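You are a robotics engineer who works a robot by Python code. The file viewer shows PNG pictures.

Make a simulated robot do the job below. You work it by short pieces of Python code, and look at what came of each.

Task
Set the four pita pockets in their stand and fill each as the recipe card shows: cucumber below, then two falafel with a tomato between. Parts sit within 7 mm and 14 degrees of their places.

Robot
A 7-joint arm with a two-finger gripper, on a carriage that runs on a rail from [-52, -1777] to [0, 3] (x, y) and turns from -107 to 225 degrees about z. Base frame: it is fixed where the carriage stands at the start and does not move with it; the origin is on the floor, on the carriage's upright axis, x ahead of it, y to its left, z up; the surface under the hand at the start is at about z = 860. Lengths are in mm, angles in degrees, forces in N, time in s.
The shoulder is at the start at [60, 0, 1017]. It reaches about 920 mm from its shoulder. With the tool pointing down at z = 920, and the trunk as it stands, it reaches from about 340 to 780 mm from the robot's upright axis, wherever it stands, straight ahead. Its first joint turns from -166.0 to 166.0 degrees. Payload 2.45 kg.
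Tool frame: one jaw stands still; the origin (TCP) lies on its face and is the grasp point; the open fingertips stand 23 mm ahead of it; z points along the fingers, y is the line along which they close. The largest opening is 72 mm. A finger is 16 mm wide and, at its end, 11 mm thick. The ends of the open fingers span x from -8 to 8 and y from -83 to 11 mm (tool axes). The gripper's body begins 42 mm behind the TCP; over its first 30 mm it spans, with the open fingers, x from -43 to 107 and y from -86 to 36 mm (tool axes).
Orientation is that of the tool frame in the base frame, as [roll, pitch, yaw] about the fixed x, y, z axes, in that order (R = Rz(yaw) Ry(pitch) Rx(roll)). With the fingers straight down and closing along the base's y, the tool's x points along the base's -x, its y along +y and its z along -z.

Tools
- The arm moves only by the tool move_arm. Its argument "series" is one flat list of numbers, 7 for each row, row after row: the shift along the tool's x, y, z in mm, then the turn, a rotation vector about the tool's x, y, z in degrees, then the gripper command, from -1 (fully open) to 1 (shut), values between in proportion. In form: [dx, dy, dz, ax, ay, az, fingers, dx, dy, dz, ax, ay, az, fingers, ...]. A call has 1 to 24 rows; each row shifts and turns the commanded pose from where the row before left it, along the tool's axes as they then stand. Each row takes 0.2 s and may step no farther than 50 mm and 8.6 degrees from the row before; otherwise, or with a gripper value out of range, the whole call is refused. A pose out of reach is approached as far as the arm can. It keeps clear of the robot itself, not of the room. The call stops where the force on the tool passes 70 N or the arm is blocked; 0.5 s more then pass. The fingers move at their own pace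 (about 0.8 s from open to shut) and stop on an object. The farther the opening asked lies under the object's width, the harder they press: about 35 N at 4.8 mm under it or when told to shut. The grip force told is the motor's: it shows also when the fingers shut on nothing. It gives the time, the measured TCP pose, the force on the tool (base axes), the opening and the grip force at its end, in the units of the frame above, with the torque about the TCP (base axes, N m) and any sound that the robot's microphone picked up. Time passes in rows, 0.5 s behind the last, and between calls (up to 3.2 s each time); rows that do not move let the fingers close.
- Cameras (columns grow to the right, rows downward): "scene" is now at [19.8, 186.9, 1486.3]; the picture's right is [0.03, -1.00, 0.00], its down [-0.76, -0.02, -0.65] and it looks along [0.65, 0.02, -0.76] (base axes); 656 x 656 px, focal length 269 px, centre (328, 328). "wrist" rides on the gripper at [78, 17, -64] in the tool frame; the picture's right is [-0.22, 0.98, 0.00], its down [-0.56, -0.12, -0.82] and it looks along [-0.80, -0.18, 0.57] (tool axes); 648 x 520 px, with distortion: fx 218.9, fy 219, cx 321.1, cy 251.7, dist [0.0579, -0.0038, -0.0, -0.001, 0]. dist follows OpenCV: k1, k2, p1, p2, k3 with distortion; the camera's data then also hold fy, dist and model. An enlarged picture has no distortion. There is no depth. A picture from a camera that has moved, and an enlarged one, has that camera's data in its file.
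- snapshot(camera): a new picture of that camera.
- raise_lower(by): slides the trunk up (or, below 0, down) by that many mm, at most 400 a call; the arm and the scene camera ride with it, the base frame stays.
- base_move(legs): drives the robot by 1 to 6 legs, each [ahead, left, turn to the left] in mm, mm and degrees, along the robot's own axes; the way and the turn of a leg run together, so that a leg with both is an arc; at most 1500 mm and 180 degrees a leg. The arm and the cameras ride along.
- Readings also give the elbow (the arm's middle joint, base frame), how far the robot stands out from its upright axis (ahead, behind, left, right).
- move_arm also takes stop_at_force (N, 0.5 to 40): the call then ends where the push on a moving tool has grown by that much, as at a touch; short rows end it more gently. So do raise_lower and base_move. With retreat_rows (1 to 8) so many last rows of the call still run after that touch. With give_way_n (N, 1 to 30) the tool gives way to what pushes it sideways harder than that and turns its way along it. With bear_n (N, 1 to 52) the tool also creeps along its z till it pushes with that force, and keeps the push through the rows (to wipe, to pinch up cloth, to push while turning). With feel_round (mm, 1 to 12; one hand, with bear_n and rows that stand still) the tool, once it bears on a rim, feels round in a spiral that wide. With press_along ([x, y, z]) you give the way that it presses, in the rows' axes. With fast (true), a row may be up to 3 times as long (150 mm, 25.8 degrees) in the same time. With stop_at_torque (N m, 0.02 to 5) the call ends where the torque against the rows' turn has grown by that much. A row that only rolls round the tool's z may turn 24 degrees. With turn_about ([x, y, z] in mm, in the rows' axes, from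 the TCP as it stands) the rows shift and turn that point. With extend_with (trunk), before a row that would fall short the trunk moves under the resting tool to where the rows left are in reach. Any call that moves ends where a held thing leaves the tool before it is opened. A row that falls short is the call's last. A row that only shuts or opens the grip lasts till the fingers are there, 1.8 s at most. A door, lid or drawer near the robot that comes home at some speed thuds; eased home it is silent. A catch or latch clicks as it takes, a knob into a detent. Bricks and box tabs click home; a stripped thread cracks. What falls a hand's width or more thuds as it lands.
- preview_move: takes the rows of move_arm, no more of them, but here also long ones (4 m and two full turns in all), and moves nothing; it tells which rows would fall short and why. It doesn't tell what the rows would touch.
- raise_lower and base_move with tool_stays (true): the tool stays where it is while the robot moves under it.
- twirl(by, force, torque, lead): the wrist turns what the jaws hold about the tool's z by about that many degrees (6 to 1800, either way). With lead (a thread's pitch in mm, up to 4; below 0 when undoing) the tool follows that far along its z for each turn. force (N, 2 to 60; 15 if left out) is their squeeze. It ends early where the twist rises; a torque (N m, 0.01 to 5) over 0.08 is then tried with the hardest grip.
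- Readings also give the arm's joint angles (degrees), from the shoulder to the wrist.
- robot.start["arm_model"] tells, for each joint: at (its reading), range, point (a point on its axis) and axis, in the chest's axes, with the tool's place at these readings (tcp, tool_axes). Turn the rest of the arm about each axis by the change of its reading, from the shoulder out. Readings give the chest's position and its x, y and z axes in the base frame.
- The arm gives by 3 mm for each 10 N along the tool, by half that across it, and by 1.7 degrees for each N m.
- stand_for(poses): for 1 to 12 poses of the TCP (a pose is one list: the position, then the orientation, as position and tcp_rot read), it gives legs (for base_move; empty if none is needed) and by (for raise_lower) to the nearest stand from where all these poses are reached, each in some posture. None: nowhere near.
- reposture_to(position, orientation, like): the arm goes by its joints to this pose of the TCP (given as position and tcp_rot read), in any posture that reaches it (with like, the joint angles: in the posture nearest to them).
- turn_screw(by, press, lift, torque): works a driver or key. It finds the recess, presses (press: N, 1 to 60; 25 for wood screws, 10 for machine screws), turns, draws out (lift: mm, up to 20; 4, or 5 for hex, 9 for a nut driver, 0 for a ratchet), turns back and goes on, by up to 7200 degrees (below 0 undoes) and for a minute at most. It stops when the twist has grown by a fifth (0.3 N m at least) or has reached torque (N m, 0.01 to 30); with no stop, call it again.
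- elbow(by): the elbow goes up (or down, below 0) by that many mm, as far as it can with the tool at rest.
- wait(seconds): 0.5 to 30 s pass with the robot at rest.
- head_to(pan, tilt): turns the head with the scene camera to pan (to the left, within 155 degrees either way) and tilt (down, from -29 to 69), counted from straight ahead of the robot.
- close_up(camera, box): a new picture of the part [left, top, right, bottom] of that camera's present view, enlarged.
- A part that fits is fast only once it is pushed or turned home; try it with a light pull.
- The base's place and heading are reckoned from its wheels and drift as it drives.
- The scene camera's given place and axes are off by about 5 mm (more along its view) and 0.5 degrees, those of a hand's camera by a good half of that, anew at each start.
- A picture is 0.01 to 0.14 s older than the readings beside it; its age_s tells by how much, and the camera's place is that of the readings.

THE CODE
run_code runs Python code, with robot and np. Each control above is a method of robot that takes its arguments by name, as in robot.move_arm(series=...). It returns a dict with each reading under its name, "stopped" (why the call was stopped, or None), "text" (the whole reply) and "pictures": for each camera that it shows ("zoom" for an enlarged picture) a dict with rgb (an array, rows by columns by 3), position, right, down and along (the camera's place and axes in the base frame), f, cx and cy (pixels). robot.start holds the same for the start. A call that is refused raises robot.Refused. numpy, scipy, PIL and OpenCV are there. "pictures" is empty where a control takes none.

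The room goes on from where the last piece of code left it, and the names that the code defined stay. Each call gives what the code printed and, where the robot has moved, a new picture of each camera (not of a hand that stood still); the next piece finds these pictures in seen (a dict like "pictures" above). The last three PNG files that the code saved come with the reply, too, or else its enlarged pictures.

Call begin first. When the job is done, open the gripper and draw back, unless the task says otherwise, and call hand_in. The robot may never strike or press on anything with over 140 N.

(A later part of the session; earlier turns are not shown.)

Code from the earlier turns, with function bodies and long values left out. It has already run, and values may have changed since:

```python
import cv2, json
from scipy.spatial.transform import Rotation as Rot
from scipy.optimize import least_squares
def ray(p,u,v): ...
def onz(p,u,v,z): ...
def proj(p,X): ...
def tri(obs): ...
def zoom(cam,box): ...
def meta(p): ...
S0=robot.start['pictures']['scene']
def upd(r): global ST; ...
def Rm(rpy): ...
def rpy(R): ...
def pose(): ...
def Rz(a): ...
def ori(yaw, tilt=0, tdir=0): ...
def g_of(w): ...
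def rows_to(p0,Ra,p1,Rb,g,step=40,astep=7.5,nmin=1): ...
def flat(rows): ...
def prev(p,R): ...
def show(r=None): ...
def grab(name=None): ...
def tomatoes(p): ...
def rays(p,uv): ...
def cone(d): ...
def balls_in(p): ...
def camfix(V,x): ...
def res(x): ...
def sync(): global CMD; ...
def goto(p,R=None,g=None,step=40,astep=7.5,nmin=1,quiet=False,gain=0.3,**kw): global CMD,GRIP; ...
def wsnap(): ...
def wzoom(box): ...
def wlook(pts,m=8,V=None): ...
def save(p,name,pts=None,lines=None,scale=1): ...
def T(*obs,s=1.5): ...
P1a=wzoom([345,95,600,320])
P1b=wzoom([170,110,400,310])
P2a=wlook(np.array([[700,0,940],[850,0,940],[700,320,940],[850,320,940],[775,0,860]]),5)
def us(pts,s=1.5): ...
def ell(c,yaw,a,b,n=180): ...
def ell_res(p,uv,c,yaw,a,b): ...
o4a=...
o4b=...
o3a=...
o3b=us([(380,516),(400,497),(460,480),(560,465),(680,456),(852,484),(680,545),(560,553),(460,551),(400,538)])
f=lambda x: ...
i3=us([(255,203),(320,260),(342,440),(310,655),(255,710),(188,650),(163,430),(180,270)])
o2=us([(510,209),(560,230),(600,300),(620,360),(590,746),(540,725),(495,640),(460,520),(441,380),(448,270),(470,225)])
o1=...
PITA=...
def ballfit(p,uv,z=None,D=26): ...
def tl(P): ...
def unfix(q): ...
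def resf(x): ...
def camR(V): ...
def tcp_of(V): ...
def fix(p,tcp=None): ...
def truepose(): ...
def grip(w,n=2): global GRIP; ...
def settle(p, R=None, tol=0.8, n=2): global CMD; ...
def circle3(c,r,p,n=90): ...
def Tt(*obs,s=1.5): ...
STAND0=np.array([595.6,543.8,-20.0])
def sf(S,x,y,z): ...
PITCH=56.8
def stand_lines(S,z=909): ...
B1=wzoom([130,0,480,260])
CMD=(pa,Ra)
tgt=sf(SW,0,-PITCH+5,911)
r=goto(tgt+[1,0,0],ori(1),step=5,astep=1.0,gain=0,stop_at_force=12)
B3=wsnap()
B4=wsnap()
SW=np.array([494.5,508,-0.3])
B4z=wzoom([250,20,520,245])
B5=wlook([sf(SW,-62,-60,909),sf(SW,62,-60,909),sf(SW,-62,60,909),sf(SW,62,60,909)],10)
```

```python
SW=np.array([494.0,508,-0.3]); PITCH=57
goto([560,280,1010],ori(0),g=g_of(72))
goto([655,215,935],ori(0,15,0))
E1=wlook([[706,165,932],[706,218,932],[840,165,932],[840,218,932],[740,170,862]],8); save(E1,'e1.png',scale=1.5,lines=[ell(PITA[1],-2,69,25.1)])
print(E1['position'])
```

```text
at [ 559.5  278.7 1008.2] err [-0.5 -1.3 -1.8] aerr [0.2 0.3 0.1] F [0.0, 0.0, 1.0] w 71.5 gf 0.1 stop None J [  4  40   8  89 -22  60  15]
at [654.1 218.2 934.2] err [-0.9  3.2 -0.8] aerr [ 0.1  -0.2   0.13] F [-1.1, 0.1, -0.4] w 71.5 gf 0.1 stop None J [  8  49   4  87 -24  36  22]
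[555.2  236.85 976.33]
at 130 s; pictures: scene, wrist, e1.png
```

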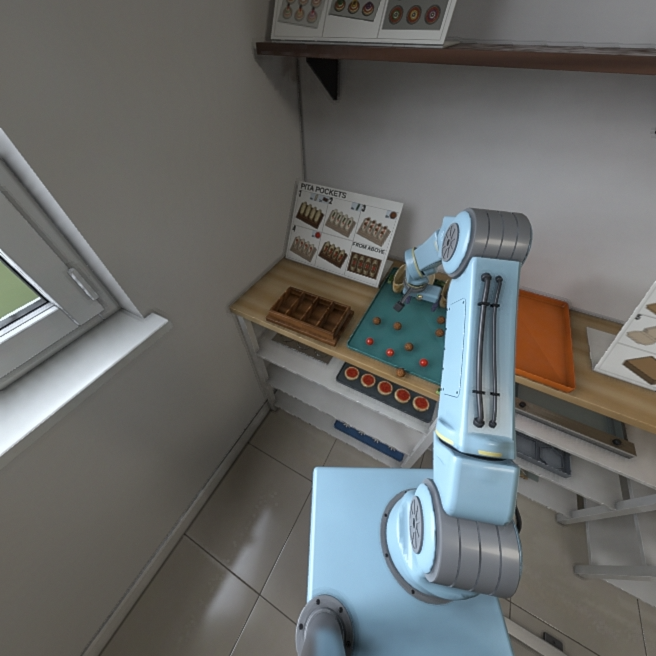

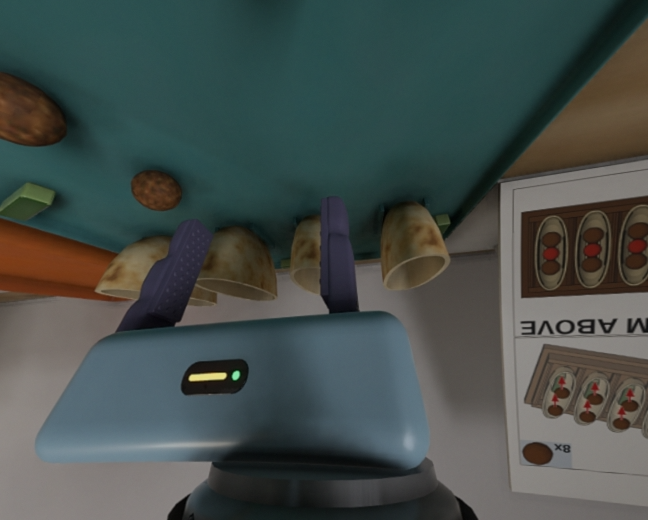

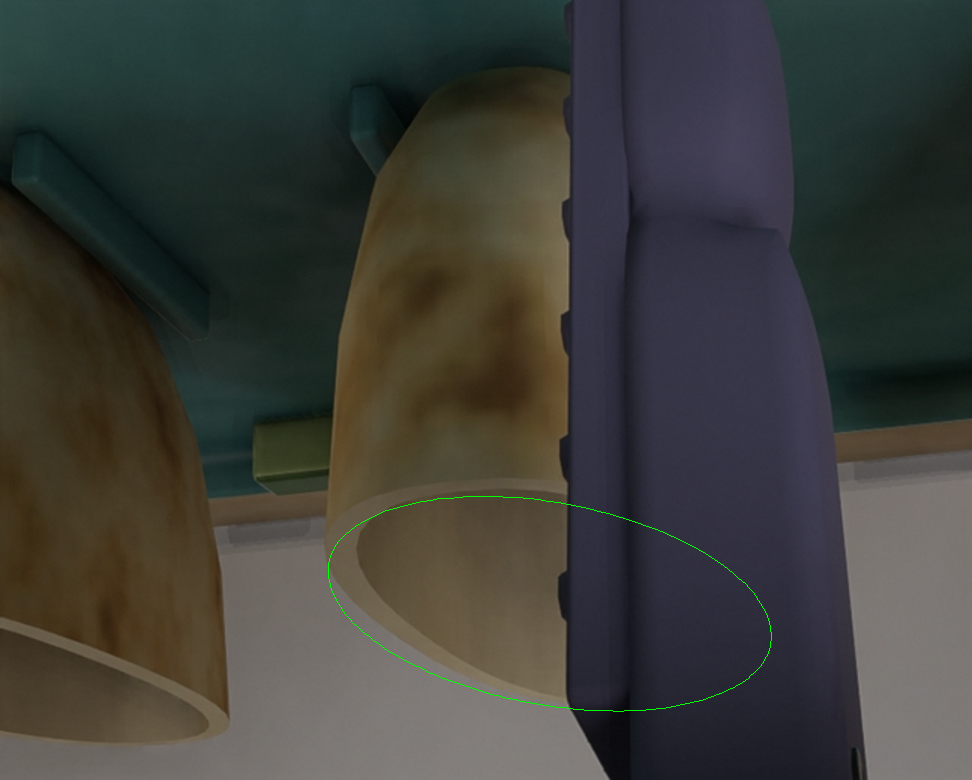

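```python
E2=wzoom([365,190,465,300]); save(E2,'e2.png',scale=1.5)
C3=wzoom([510,185,648,305]); save(C3,'c3.png',scale=1.5)
o2e=us([(326,540),(345,510),(400,490),(480,480),(560,480),(345,600),(400,645),(480,682),(560,703)])
f=lambda x: np.r_[ell_res(P1b,o2,x[:3],*x[3:]),ell_res(E1,o2e,x[:3],*x[3:])]
s=least_squares(f,[775,190,925,0,65,23]);print(s.x,np.std(s.fun))
f=lambda x: np.r_[ell_res(P1a,o4a,x[:3],*x[3:]),ell_res(P2a,o4b,x[:3],*x[3:])]
s=least_squares(f,[775,30,925,0,65,23]);print(s.x,np.std(s.fun))
f=lambda x: np.r_[ell_res(P1a,o3a,x[:3],*x[3:]),ell_res(P2a,o3b,x[:3],*x[3:])]
s=least_squares(f,[775,115,925,0,65,23]);print(s.x,np.std(s.fun))
```

```text
[774.93 191.97 930.63  -2.31  70.06  25.33] 0.9100204084806359
[770.14  20.41 930.45  -1.4   69.66  25.26] 0.8378934341478157
[772.7  106.62 930.06  -2.06  69.16  25.25] 0.8924328740880226
at 130 s; pictures: e2.png, c3.png
```

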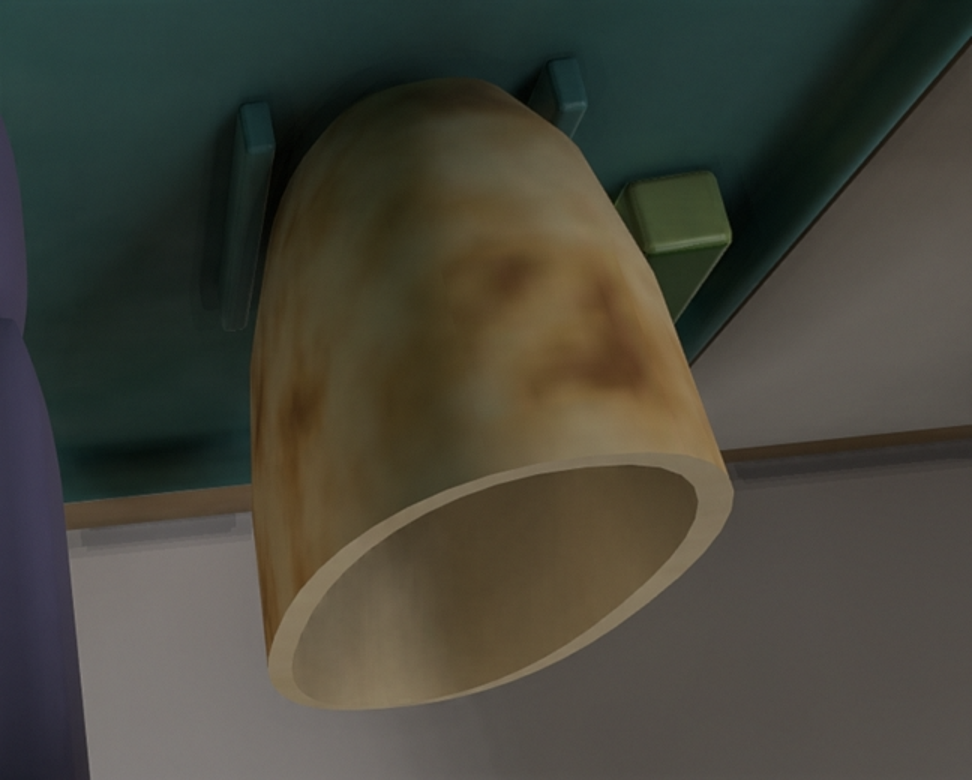

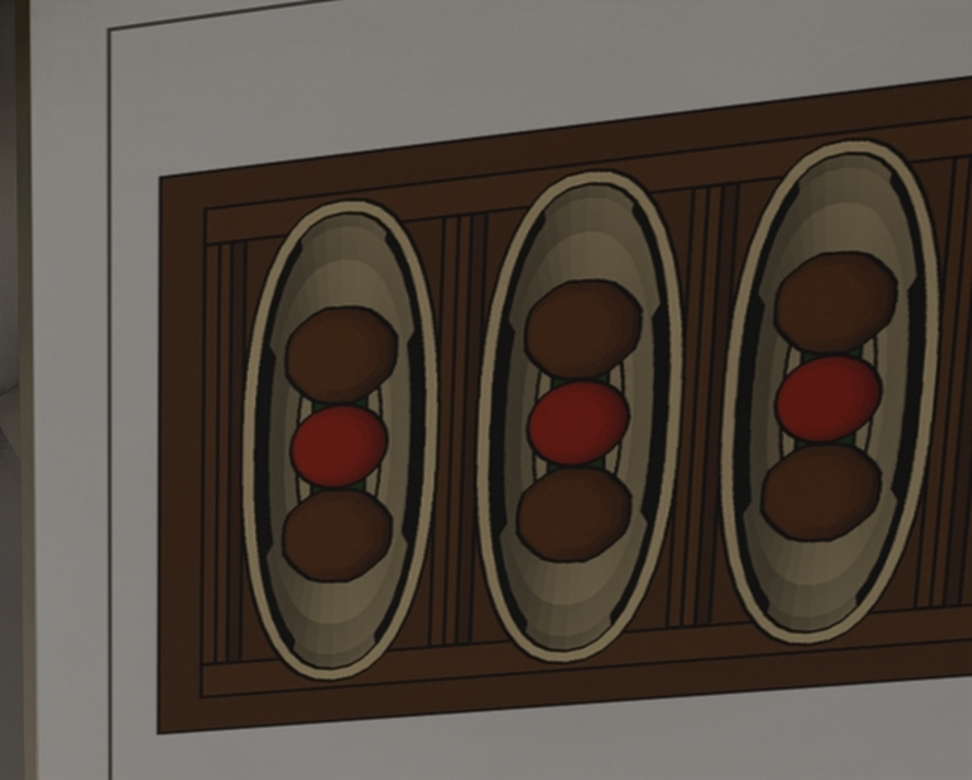

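```python
o1e=us([(268,668),(285,615),(340,555),(420,500),(520,465),(620,452),(700,457),(730,480),(728,520),(690,570),(600,635),(500,685),(400,708),(320,708),(280,692)])
f=lambda x: np.r_[ell_res(P1b,o1,x[:3],*x[3:]),ell_res(E2,o1e,x[:3],*x[3:])]
s=least_squares(f,[777,276,930,0,69,25]);print(s.x,np.std(s.fun))
PITA=[np.r_[s.x[:2],931],np.array([774.9,192,930.6]),np.array([772.7,106.6,930.2]),np.array([770.1,20.4,930.3])]
KD=np.array([0,12,24,36,48,58,66.])
SIL=[(E2,0,us([(715,440),(690,365),(672,315),(655,272),(620,215),(590,165),(575,142),(535,112),(490,85),(450,78),(400,85),(350,110),(310,150),(280,200),(262,280),(252,370),(252,470),(260,580)])),
     (E1,1,us([(327,500),(333,410),(340,335),(358,250),(378,175),(405,130),(430,95),(470,73),(530,66)])),
     (P2a,3,us([(215,268),(245,222),(290,175),(335,133),(400,98),(480,68),(570,55),(640,60),(700,78),(745,100),(800,158),(820,210)])),
     (P1a,3,us([(650,147),(615,165),(580,195),(545,235),(515,290),(492,360),(482,440),(484,520),(495,580),(520,645)])),
     (P1b,0,us([(230,264),(280,280),(320,305),(355,340),(385,390),(405,460),(412,530),(405,600),(385,660),(360,700)]))]
def silres(x):
    a=np.r_[69.3,x[:6]];b=np.r_[25.2,x[6:]];out=[]
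    dd=np.linspace(0,66,133);A=np.interp(dd,KD,a);B=np.interp(dd,KD,b)
    for p,k,uv in SIL:
        o=np.array(p['position']);c=PITA[k]
        for d in rays(p,uv):
            X=o+np.outer((c[2]-dd-o[2])/d[2],d); L=(X-c)@Rz(-1.9)
            f=np.hypot(L[:,0]/A,L[:,1]/B); gr=np.hypot(L[:,0]/A**2,L[:,1]/B**2)/f
            out.append(((f-1)/gr).min())
    return np.r_[out,0.1*np.diff(a,2),0.2*np.diff(b,2)]
s=least_squares(silres,np.r_[66,62,57,50,42,33,24,23,22,20,17,13.]);print(s.x,np.std(s.fun))
PA=np.r_[69.3,s.x[:6]];PB=np.r_[25.2,s.x[6:]]
for uv in [(635,180),(715,170),(645,250),(730,240)]: print(onz(E2,*us(uv),864),onz(E2,*us(uv),876))
```

```text
[777.08 277.97 931.31  -1.84  71.1   25.1 ] 1.3585253892016844
[67.14 65.44 61.53 55.12 44.15 30.1  25.11 25.39 22.46 20.21 16.99 10.61] 0.8975252426369507
[788.59 318.99 864.  ] [763.66 310.21 876.  ]
[789.14 330.49 864.  ] [764.15 320.49 876.  ]
[815.9  327.29 864.  ] [788.05 317.63 876.  ]
[816.58 340.72 864.  ] [788.66 329.63 876.  ]
at 130 s; pictures: none, as the robot has not moved
```

```python
def sup_res(p,uv,c,Rp,a,b,n):
    d=rays(p,uv);o=np.array(p['position']);nz=Rp[:,2]
    X=o+d*(((np.array(c)-o)@nz)/(d@nz))[:,None]
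    L=np.abs((X-np.array(c))@Rp)+1e-9; F=(L[:,0]/a)**n+(L[:,1]/b)**n; f=F**(1/n)
    gr=F**(1/n-1)*np.hypot((L[:,0]/a)**(n-1)/a,(L[:,1]/b)**(n-1)/b)
    return (f-1)/gr
DAT=[(0,P1b,o1),(0,E2,o1e),(1,P1b,o2),(1,E1,o2e),(2,P1a,o3a),(2,P2a,o3b),(3,P1a,o4a),(3,P2a,o4b)]
def f(x): return np.concatenate([sup_res(p,uv,x[4*k:4*k+3],Rz(x[4*k+3]),*x[16:]) for k,p,uv in DAT])
s=least_squares(f,np.r_[np.array([list(p)+[-2] for p in PITA]).ravel(),69,25,2.2]);print(s.x[:16].reshape(4,4),s.x[16:],np.std(s.fun))
PIT=s.x[:16].reshape(4,4).copy(); RA,RB,RN=s.x[16:]
s2=least_squares(lambda x: sup_res(P1a,i3,PIT[2,:3],Rz(PIT[2,3]),*x),[65,21,2.2]);print(s2.x)
def rim(c,Rp,a=None,b=None,n=None,N=160):
    a=a or RA;b=b or RB;n=n or RN
    t=np.linspace(0,2*np.pi,N);L=np.stack([a*np.sign(np.cos(t))*np.abs(np.cos(t))**(2/n),b*np.sign(np.sin(t))*np.abs(np.sin(t))**(2/n),0*t],1)
    return L@Rp.T+np.array(c)
def Rx(a): return Rot.from_euler('x',a,degrees=True).as_matrix()
def Ry(a): return Rot.from_euler('y',a,degrees=True).as_matrix()
# tool pose in the pita's frame (origin: rim centre)
G_R=Rx(3)@ori(0,15,0); print(G_R[:,2])
```

```text
[[776.73 277.86 931.38  -1.79]
 [774.73 191.99 930.62  -2.21]
 [772.37 106.76 929.87  -1.92]
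 [770.    20.46 930.35  -1.43]] [68.94 24.24  2.34] 0.8347954232731958
[64.74 20.54  2.43]
[ 0.26  0.05 -0.96]
at 130 s; pictures: none, as the robot has not moved
```

```python
def pita_grasp(k):
    Rp=Rz(PIT[k,3]); return PIT[k,:3]+Rp@np.array([-3,-19.3,4]),Rp@G_R
goto([655,225,1000],ori(0,15,0),g=g_of(16))
gp,gR=pita_grasp(0)
goto(gp+[0,0,35],gR); print(settle(gp+[0,0,35],gR))
V=wsnap(); Z=wlook(rim(PIT[0,:3],Rz(PIT[0,3])),12,V); save(Z,'z.png',lines=[rim(PIT[0,:3],Rz(PIT[0,3]))],scale=1.5)
```

```text
at [ 655.9  223.7 1001.6] err [ 0.9 -1.3  1.6] aerr [ 0.  -0.2  0.1] F [-0.1, -0.1, 0.1] w 15.8 gf 0.0 stop None J [  8  44   4  84 -25  45  17]
at [775.6 257.8 969.4] err [ 2.47 -0.86 -0.98] aerr [-0.28  0.29  0.11] F [0.0, -0.5, -0.3] w 15.8 gf 0.1 stop None J [  8  67   5  39 -27  70   4]
[ 1.9   0.41 -1.27]
at 133 s; pictures: scene, wrist, z.png
```

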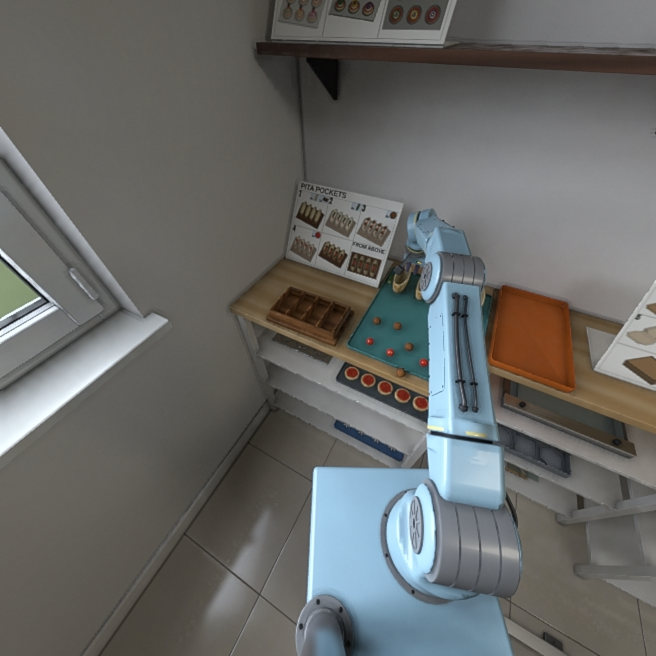

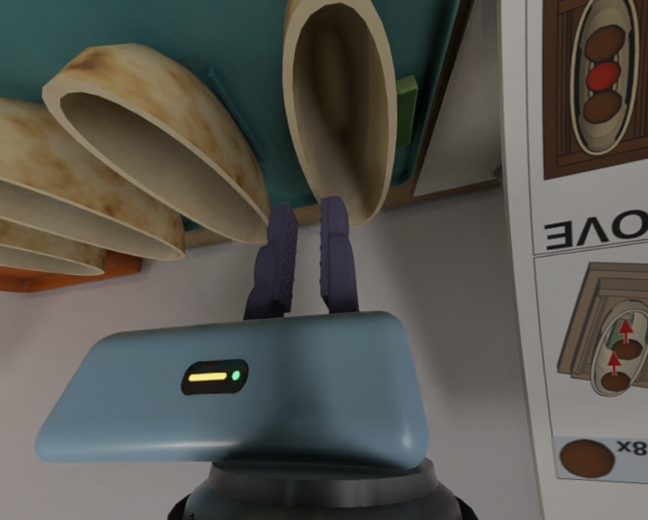

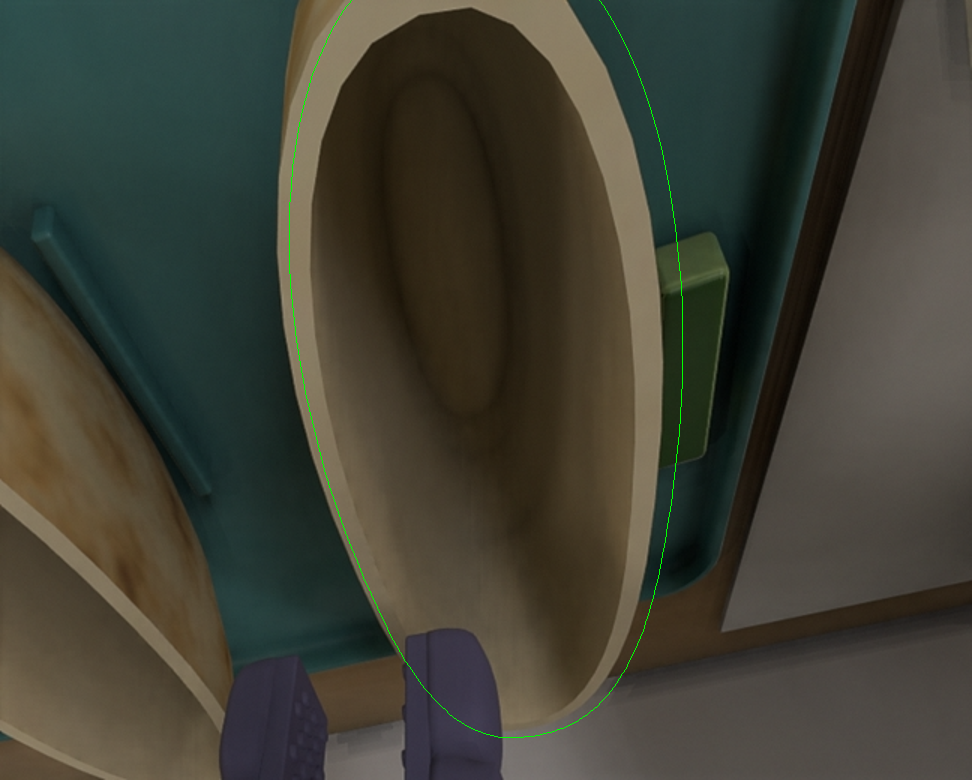

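```python
from scipy.ndimage import map_coordinates, gaussian_filter
SH=dict(ao=69,bo=24.2,ai=65,bi=20.6,n=2.35)
def pR(x): return Rz(x[3])@Ry(x[4])@Rx(x[5])
def fmask(p):
    a=p['rgb'].astype(np.float32)
    m=((a[...,2]>a[...,1]*1.08)&(a[...,2]>a[...,0]*0.98)).astype(np.uint8)
    return cv2.dilate(cv2.morphologyEx(m,cv2.MORPH_OPEN,np.ones((3,3))),np.ones((9,9)))
def rimfit(ps,x0,free=(0,1,3),rng=(4,2.5,1.2,0.8),shape=False,verbose=True):
    x=np.array(list(x0)+[0]*(6-len(x0)),float); sh=dict(SH); free=list(free)
    prep=[(p,gaussian_filter(p['rgb'][...,0].astype(float),1.0),fmask(p)) for p in ps]
    for rg in rng:
        data=[]
        for p,I,M in prep:
            Rp=pR(x);Po=rim(x[:3],Rp,sh['ao'],sh['bo'],sh['n']);Pi=rim(x[:3],Rp,sh['ai'],sh['bi'],sh['n'])
            nr=Po-Pi;nr/=np.linalg.norm(nr,axis=1,keepdims=True)
            ss=np.linspace(-rg,rg,41)
            def grad(P):
                def val(Q):
                    uv=proj(p,Q.reshape(-1,3)); 
                    return map_coordinates(I,[uv[:,1],uv[:,0]],order=1,cval=np.nan).reshape(len(P),-1)
                Q=P[:,None]+nr[:,None]*ss[None,:,None]
                return np.log(val(Q+nr[:,None]*0.4)+5)-np.log(val(Q-nr[:,None]*0.4)+5)
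            go=-grad(Po);gi=grad(Pi)
            both=np.nan_to_num(np.clip(go,0,0.25)+np.clip(gi,0,0.25)+2*np.minimum(np.clip(go,0,.25),np.clip(gi,0,.25)),nan=-1)
            for key,P,gg in (('o',Po,go),('i',Pi,gi)):
                sc=both if rg>1.5 else np.nan_to_num(gg,nan=-1)
                j=sc.argmax(1);v=sc.max(1);uv=proj(p,P+nr*ss[j][:,None])
                ok=(v>0.04)&(uv[:,0]>3)&(uv[:,1]>3)&(uv[:,0]<I.shape[1]-4)&(uv[:,1]<I.shape[0]-4)&(j>0)&(j<40)
                ok[ok]&=M[uv[ok,1].astype(int),uv[ok,0].astype(int)]==0
                data.append((p,key,uv[ok]))
        def f(v):
            y=x.copy();y[free]=v[:len(free)];s_=dict(sh)
            if shape and rg<1.5: s_=dict(zip(['ao','bo','ai','bi','n'],v[len(free):]))
            return np.concatenate([sup_res(p,uv,y[:3],pR(y),s_['a'+k],s_['b'+k],s_['n']) for p,k,uv in data])
        v0=np.r_[x[free],[sh[k] for k in ['ao','bo','ai','bi','n']] if shape and rg<1.5 else []]
        s=least_squares(f,v0,loss='cauchy',f_scale=0.4)
        x[free]=s.x[:len(free)]
        if shape and rg<1.5: sh=dict(zip(['ao','bo','ai','bi','n'],s.x[len(free):]))
    if verbose: print('rim',x,'n',len(s.fun),'mad',round(float(np.median(np.abs(s.fun))),2), {k:round(v,2) for k,v in sh.items()} if shape else '')
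    return (x,sh) if shape else x
x,sh=rimfit([P1a,P2a],PIT[2],free=(0,1,2,3),rng=(3,2,1.4,1.4,1,0.8),shape=True)
x,sh=rimfit([P1a,P2a],PIT[3],free=(0,1,2,3),rng=(3,2,1.4,1.4,1,0.8),shape=True)
x,sh=rimfit([Z,P1b],PIT[0],free=(0,1,2,3),rng=(3,2,1.4,1.4,1,0.8),shape=True)
def rl(x,sh=None):
    sh=sh or SH
    return [rim(x[:3],pR(x),sh['ao'],sh['bo'],sh['n']),rim(x[:3],pR(x),sh['ai'],sh['bi'],sh['n'])]
save(Z,'z.png',lines=rl(x,sh),scale=1.5)
```

```text
rim [772.09 106.48 929.76  -1.71   0.     0.  ] n 488 mad 0.1 {'ao': np.float64(68.95), 'bo': np.float64(24.48), 'ai': np.float64(64.72), 'bi': np.float64(20.52), 'n': np.float64(2.37)}
rim [769.87  20.62 930.29  -1.71   0.     0.  ] n 502 mad 0.14 {'ao': np.float64(68.7), 'bo': np.float64(24.19), 'ai': np.float64(64.81), 'bi': np.float64(20.42), 'n': np.float64(2.36)}
rim [778.19 276.09 932.65  -1.81   0.     0.  ] n 411 mad 0.14 {'ao': np.float64(67.96), 'bo': np.float64(23.7), 'ai': np.float64(63.79), 'bi': np.float64(20.03), 'n': np.float64(2.41)}
at 133 s; pictures: z.png
```

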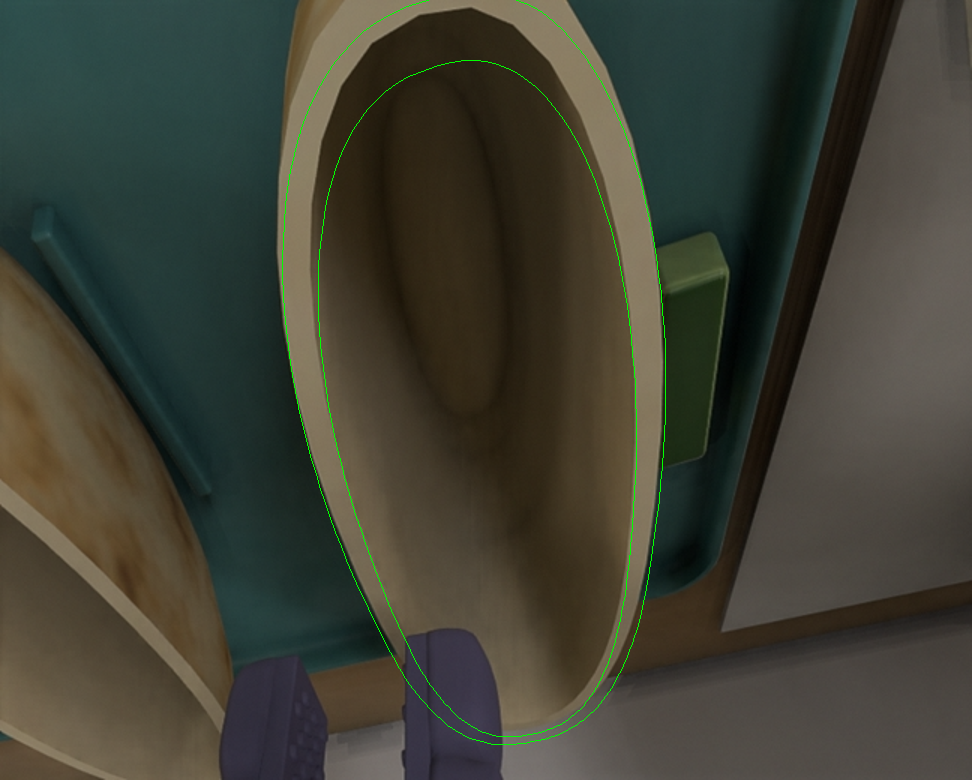

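```python
SH=dict(ao=69,bo=24.4,ai=64.9,bi=20.5,n=2.37)
x=rimfit([Z],[776,276,930.5,-1.8],free=(0,1,2,3),rng=(4,3,2,1.4,1,0.8))
x6=rimfit([Z],x,free=range(6),rng=(2,1.4,1,0.8))
save(Z,'z.png',lines=rl(x),scale=1.5)
print(Z['tcp'][0],CMD[0])
```

```text
rim [778.   276.15 928.41  -1.73   0.     0.  ] n 215 mad 0.11 
rim [777.99 276.34 928.45  -1.49  -0.09  -1.95] n 217 mad 0.08 
[773.84 257.46 969.87] [773.13 258.66 970.38]
at 133 s; pictures: z.png
```

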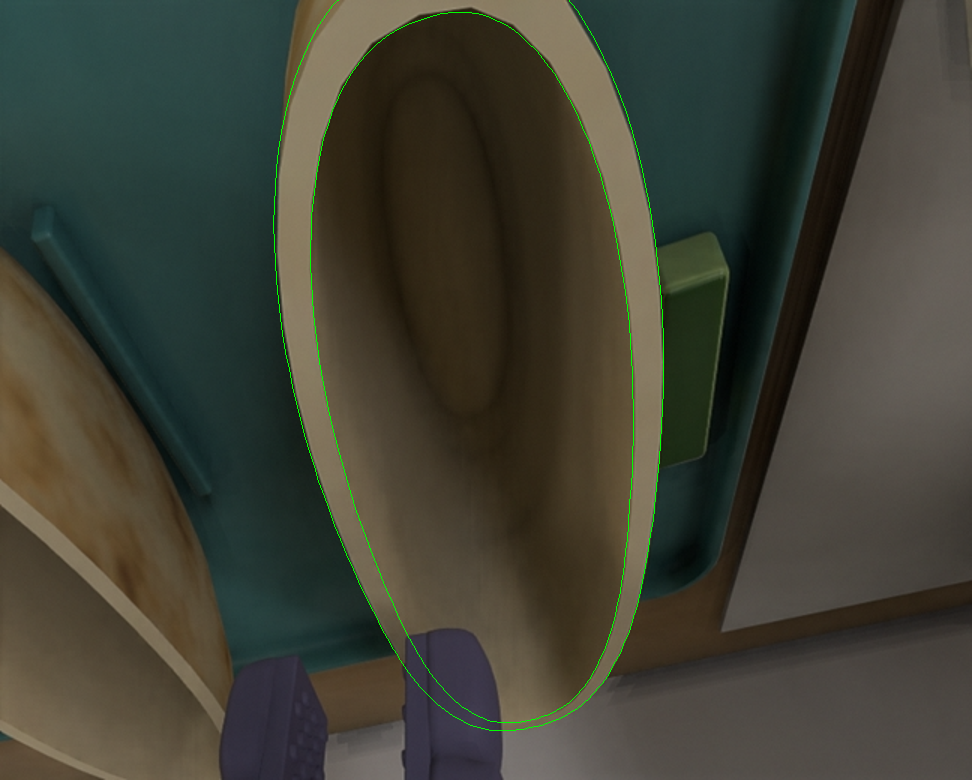

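```python
PIT[0]=x[:4]
gp,gR=pita_grasp(0)
CMD=(Z['tcp'][0],CMD[1])
goto(gp,gR,step=8,gain=0,stop_at_force=4)
Z1=wzoom([220,0,460,290]); x1=rimfit([Z1],x,free=range(6)); print(Z1['tcp'][0]-gp)
grip(7); grip(1.5)
Z2=wzoom([220,0,460,290]); x2=rimfit([Z2],x1,free=range(6)); save(Z2,'z.png',lines=rl(x2),scale=1.5)
```

```text
at [773.  258.3 934.7] err [-1.42  1.35  2.29] aerr [ 0.19 -0.03 -0.21] F [0.2, 0.5, 0.3] w 15.8 gf 0.1 stop None J [  8  68   5  43 -26  63   8]
rim [776.93 278.53 929.2   -1.43  -0.17  -0.85] n 200 mad 0.1 
[-1.61  2.8   1.01]
grip ask 7 -> 7.3 gf 0.0 F [-0.2, 0.6, 0.0] None
grip ask 1.5 -> 4.0 gf 16.8 F [0.0, -1.0, 0.6] None
rim [777.16 280.26 929.47  -2.38  -0.04  -0.14] n 186 mad 0.09
at 141 s; pictures: scene, wrist, z.png
```

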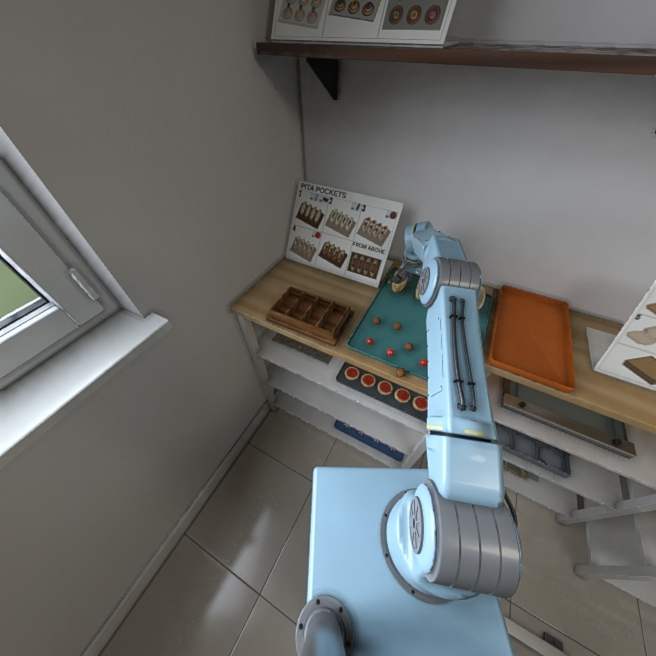

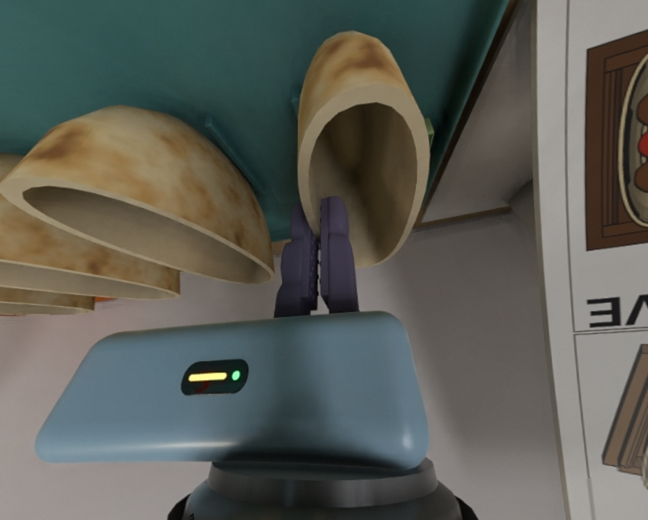

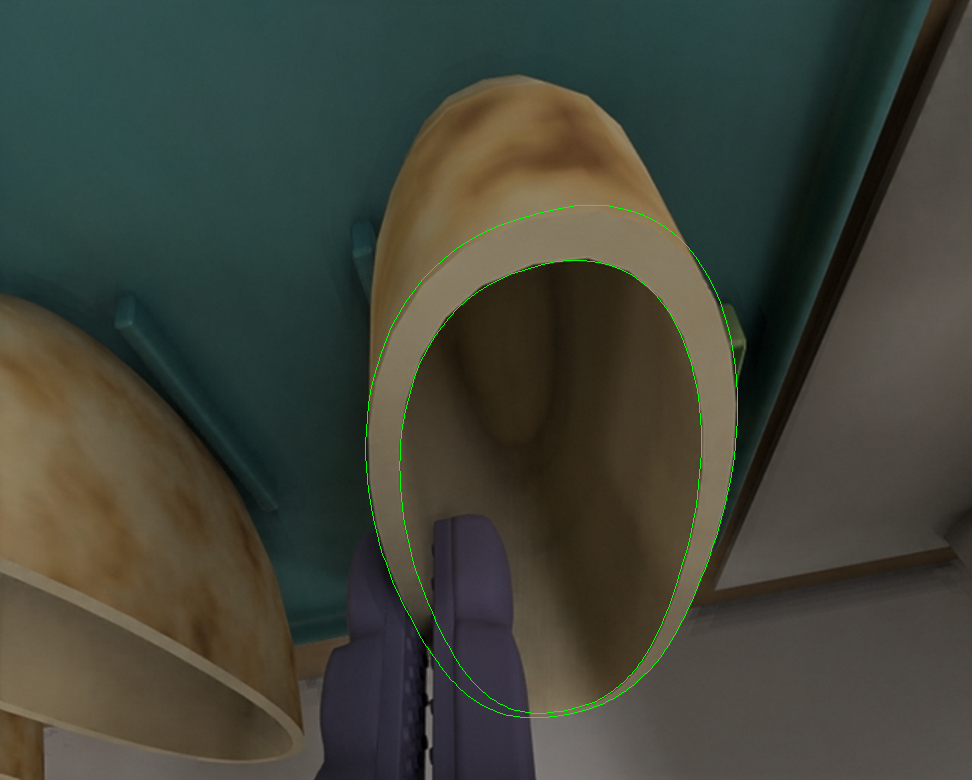

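```python
def held_pita(x0,box=[220,0,460,290]):
    Zh=wzoom(box); p,R=Zh['tcp']
    c=p+R@x0[0]; Rp=R@x0[1]; e=Rot.from_matrix(Rp).as_euler('xyz',degrees=True)
    xh=rimfit([Zh],np.r_[c,e[2],e[1],e[0]],free=range(6),rng=(3,2,1.2,0.8))
    return (R.T@(xh[:3]-p),R.T@pR(xh)),Zh,xh
def rel(Zh,xh):
    p,R=Zh['tcp']; return R.T@(xh[:3]-p),R.T@pR(xh)
H=rel(Z2,x2)
goto(gp+[-4,0,42],gR,step=10,gain=0.15)
H,Zh,xh=held_pita(H); print(H[0])
goto([680,255,1015],gR,step=25,gain=0.15)
def slot(k,S=None): return sf(SW if S is None else S,0,(k-1.5)*PITCH,0)[:2]
def tool_for(c,Rp,H):
    R=Rp@H[1].T; return np.array(c)-R@H[0],R
pp,pRr=tool_for(np.r_[slot(3),1005],Rz(SW[2]),H)
goto([540,380,1015],pRr,step=25,gain=0.15)
goto(pp,pRr,step=25,gain=0.15)
H,Zh,xh=held_pita(H); print(H[0])
V=wsnap(); save(V,'z.png',lines=stand_lines(SW)+rl(xh),scale=1.5)
```

```text
at [769. 259. 974.] err [-1.42  2.05 -0.41] aerr [ 0.09  0.07 -0.24] F [1.1, 0.0, 1.1] w 4.0 gf 16.7 stop None J [  8  65   5  43 -26  67   6]
rim [773.63 278.67 969.39  -2.5   -0.16  -0.03] n 185 mad 0.09 
[-2.34 20.48  5.86]
at [ 679.4  254.6 1016.3] err [-0.6 -0.4  1.3] aerr [ 0.19 -0.03 -0.21] F [-0.5, -0.7, -0.2] w 4.0 gf 16.2 stop None J [  7  47   6  74 -24  52  17]
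at [ 540.6  379.6 1015.4] err [ 0.6 -0.4  0.4] aerr [ 0.03  0.02 -0.05] F [0.2, -0.9, -0.5] w 4.0 gf 17.3 stop None J [-12  39   2  91 -24  43  37]
at [ 490.1  572.  1010.4] err [-0.63 -0.75  1.51] aerr [-0.06 -0.07 -0.07] F [1.2, 0.2, 0.2] w 4.0 gf 17.3 stop None J [-29  54   0  60 -30  65  43]
rim [ 494.87  594.18 1006.2    -0.46    0.05    0.37] n 187 mad 0.12 
[-2.44 20.4   5.95]
at 149 s; pictures: scene, wrist, z.png
```

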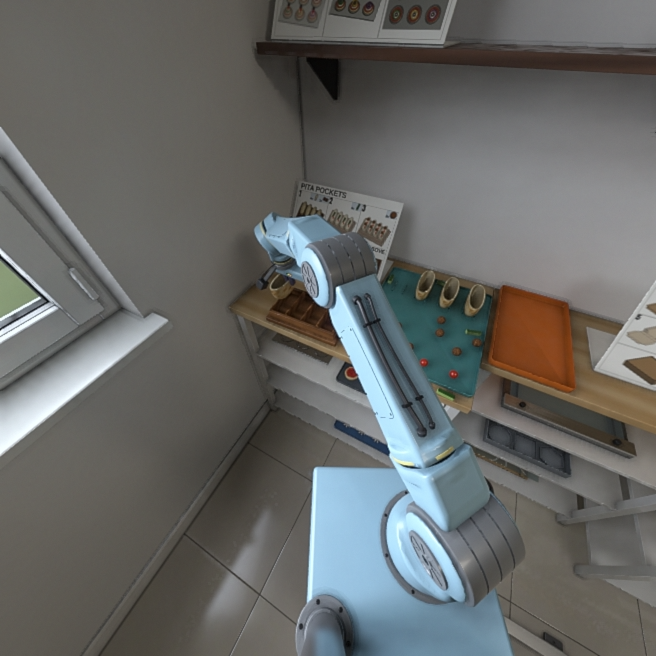

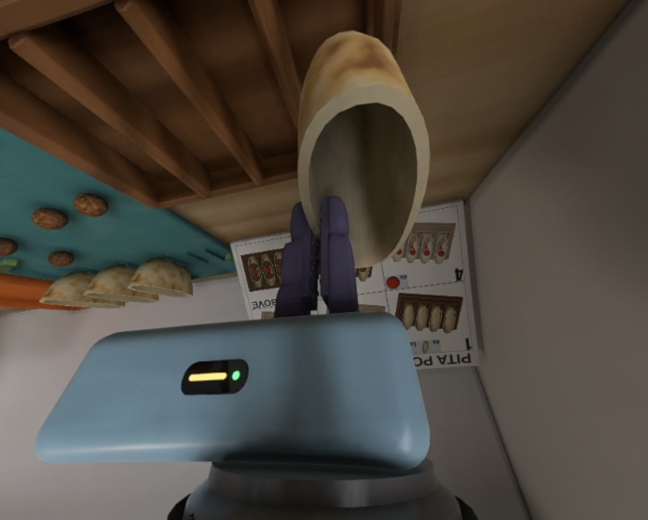

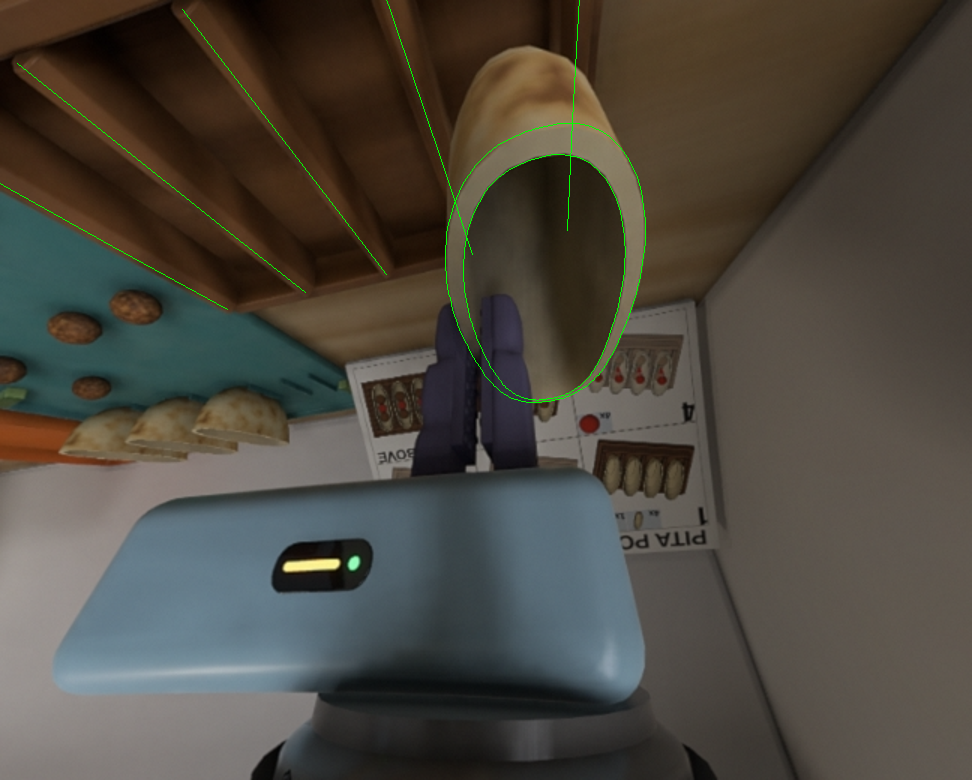

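```python
pp,pRr=tool_for(np.r_[slot(3),960],Rz(SW[2]),H)
goto(pp,pRr,step=10,gain=0.15,stop_at_force=4)
pp,pRr=tool_for(np.r_[slot(3),930],Rz(SW[2]),H)
r=goto(pp,pRr,step=2,gain=0,stop_at_force=2.5)
H,Zh,xh=held_pita(H); print(H[0])
V=wsnap(); save(V,'z.png',lines=stand_lines(SW)+rl(xh),scale=1.5)
```

```text
at [490.3 573.3 965.8] err [-0.35  0.45  1.69] aerr [ 0.44  0.08 -0.16] F [-0.5, -0.1, -0.3] w 4.0 gf 17.2 stop None J [-29  57   0  62 -29  59  46]
at [489.9 575.1 949.1] err [-0.75  2.25 14.99] aerr [ 0.44  0.08 -0.16] F [-0.2, -0.3, 1.6] w 4.0 gf 17.0 stop stopped in row 11: the force on the tool changed by as much as was asked; the commanded pose now lies on the row's line, as far along as the tool got J [-29  58   0  62 -28  57  47]
rim [494.11 595.   945.22  -0.37  -0.03   0.31] n 176 mad 0.11 
[-2.43 20.41  5.88]
at 154 s; pictures: scene, wrist, z.png
```

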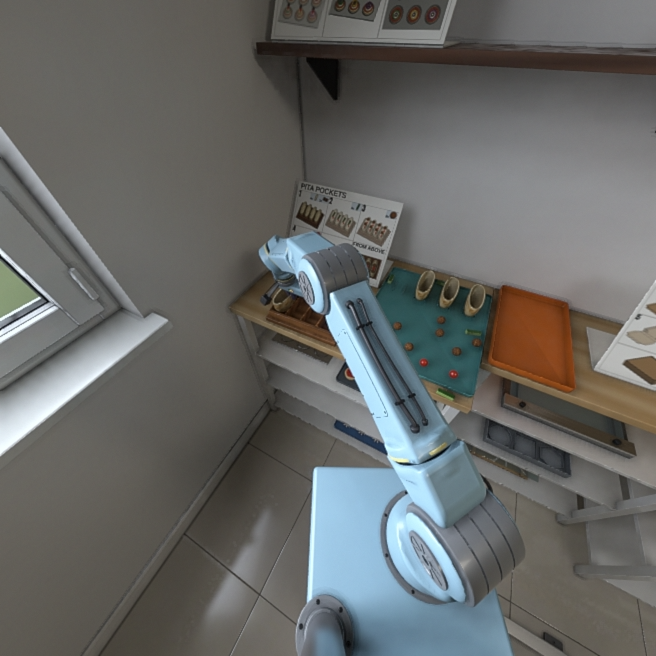

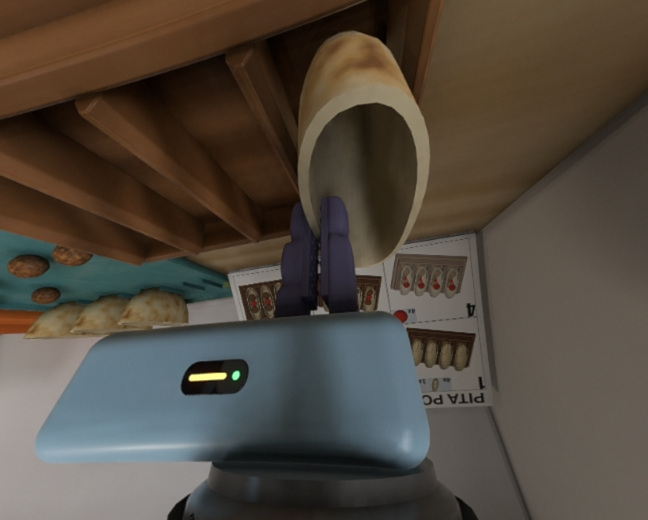

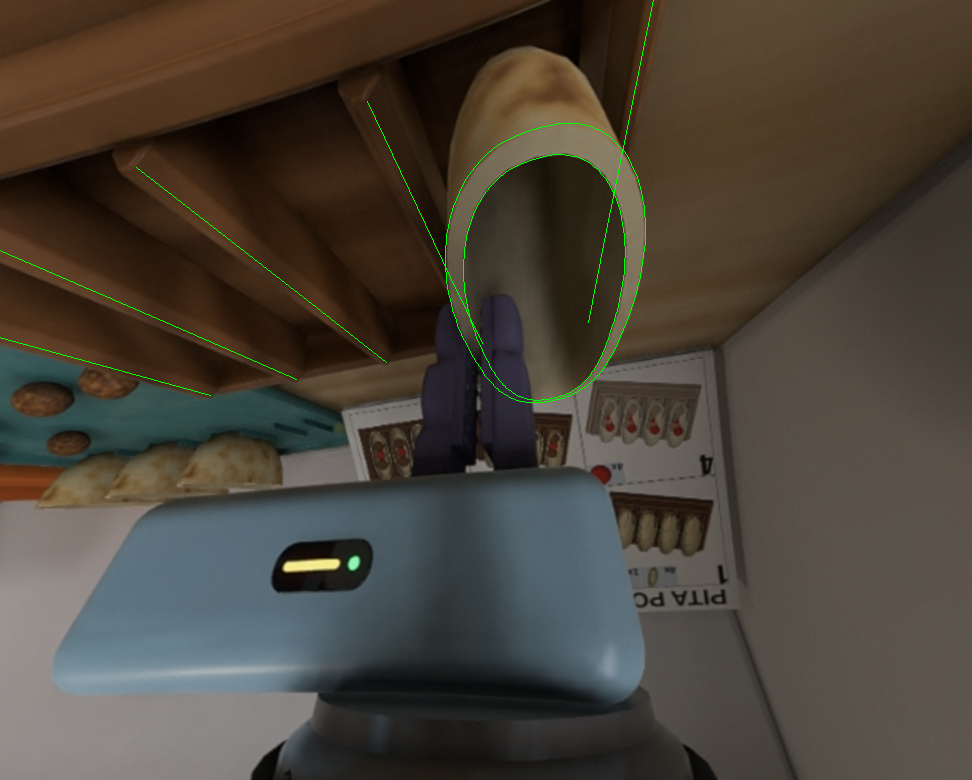

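```python
def on_stand_x(p,uv,xs,S=None):
    S=SW if S is None else S
    d=rays(p,us([uv]))[0];o=np.array(p['position']);Rs=Rz(S[2]);c=np.array([S[0],S[1],0])
    ol=Rs.T@(o-c);dl=Rs.T@d;return ol+dl*(xs-ol[0])/dl[0]
for uv in [(690,612),(915,578),(522,633)]: print(on_stand_x(B5,uv,61))
for uv in [(432,600),(745,548),(945,513)]: print(on_stand_x(B1,uv,61,STAND0))
for uv in [(868,645),(620,660)]: print(on_stand_x(B4z,uv,-61))
Zz=wzoom([200,0,470,200]); save(Zz,'z.png',lines=stand_lines(SW),scale=1.5)
r=upd(robot.wait(seconds=1)); print(r['wrist_force'],r['moment'])
```

```text
[ 61.    53.89 881.41]
[ 61.   109.3  881.03]
[ 61.     9.55 879.74]
[  61.   -108.6   877.78]
[ 61.    -1.8  878.49]
[ 61.    57.25 878.11]
[ -61.   -113.61  878.12]
[-61.   -53.7  876.09]
[0.2, 0.3, 0.1] [0.03, -0.01, 0.03]
at 155 s; pictures: scene, wrist, z.png
```

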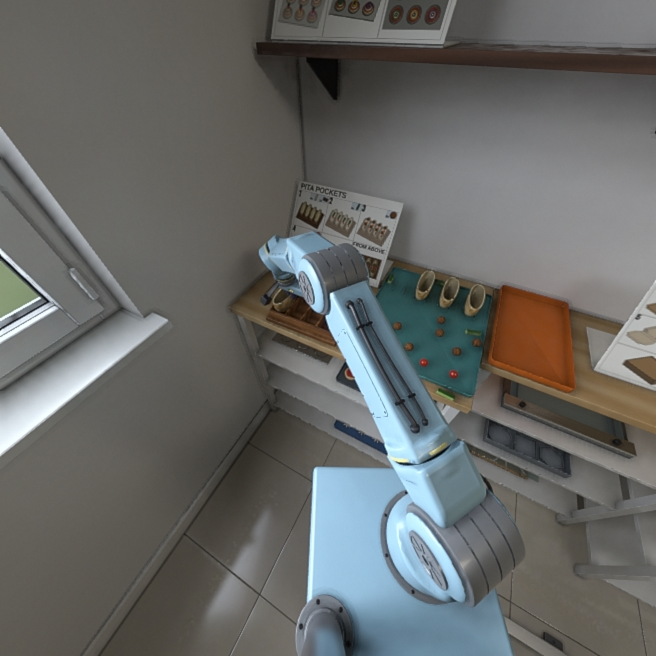

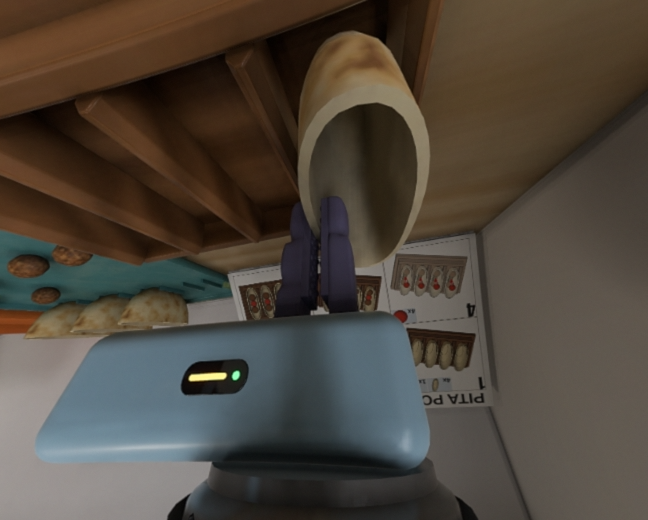

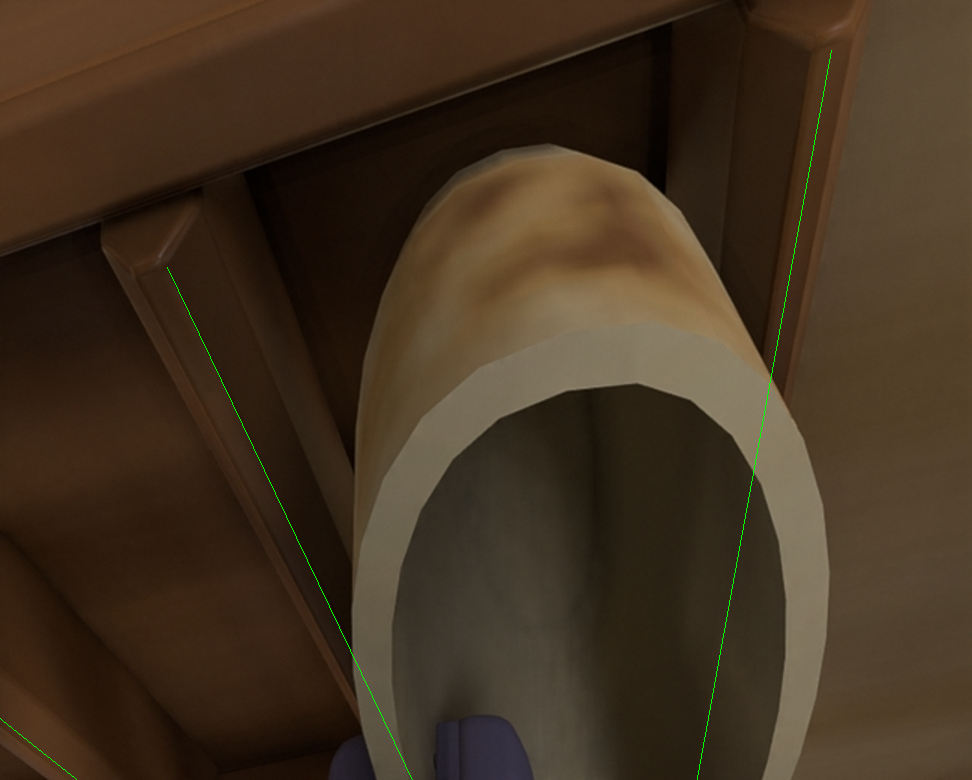

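```python
p,R=CMD
goto(p+[0,0,2],R,quiet=True,gain=0)
goto(p+[0,-2,2],R,quiet=True,gain=0)
r=goto(p+[0,-2,-4],R,step=1.5,gain=0,stop_at_force=2.5)
grip(12)
p,R=CMD
goto(p+[0,2,0],R,quiet=True,gain=0)
goto(p+[0,3,45],R,step=12,gain=0.15)
Zz=wzoom([200,0,470,260]); x=rimfit([Zz],[494,593,945,-0.3],free=range(6)); save(Zz,'z.png',lines=stand_lines(SW)+rl(x),scale=1.5)
```

```text
at [490.5 573.2 948.8] err [0.6 0.1 3.7] aerr [-0.  -0.1  0. ] F [0.5, -1.0, -0.1] w 4.0 gf 16.5 stop stopped in row 3: the force on the tool changed by as much as was asked; the commanded pose now lies on the row's line, as far along as the tool got J [-29  58   0  63 -28  57  47]
grip ask 12 -> 12.1 gf 0.0 F [-0.1, -1.0, 1.2] None
at [490.6 576.2 994.5] err [0.1 0.  0.7] aerr [-0.49 -0.19 -0.13] F [0.1, -0.3, 0.4] w 12.1 gf 0.0 stop None J [-30  56  -1  59 -29  64  44]
rim [493.28 594.36 945.3   -0.38  -0.3   -1.81] n 217 mad 0.1
at 160 s; pictures: scene, wrist, z.png
```

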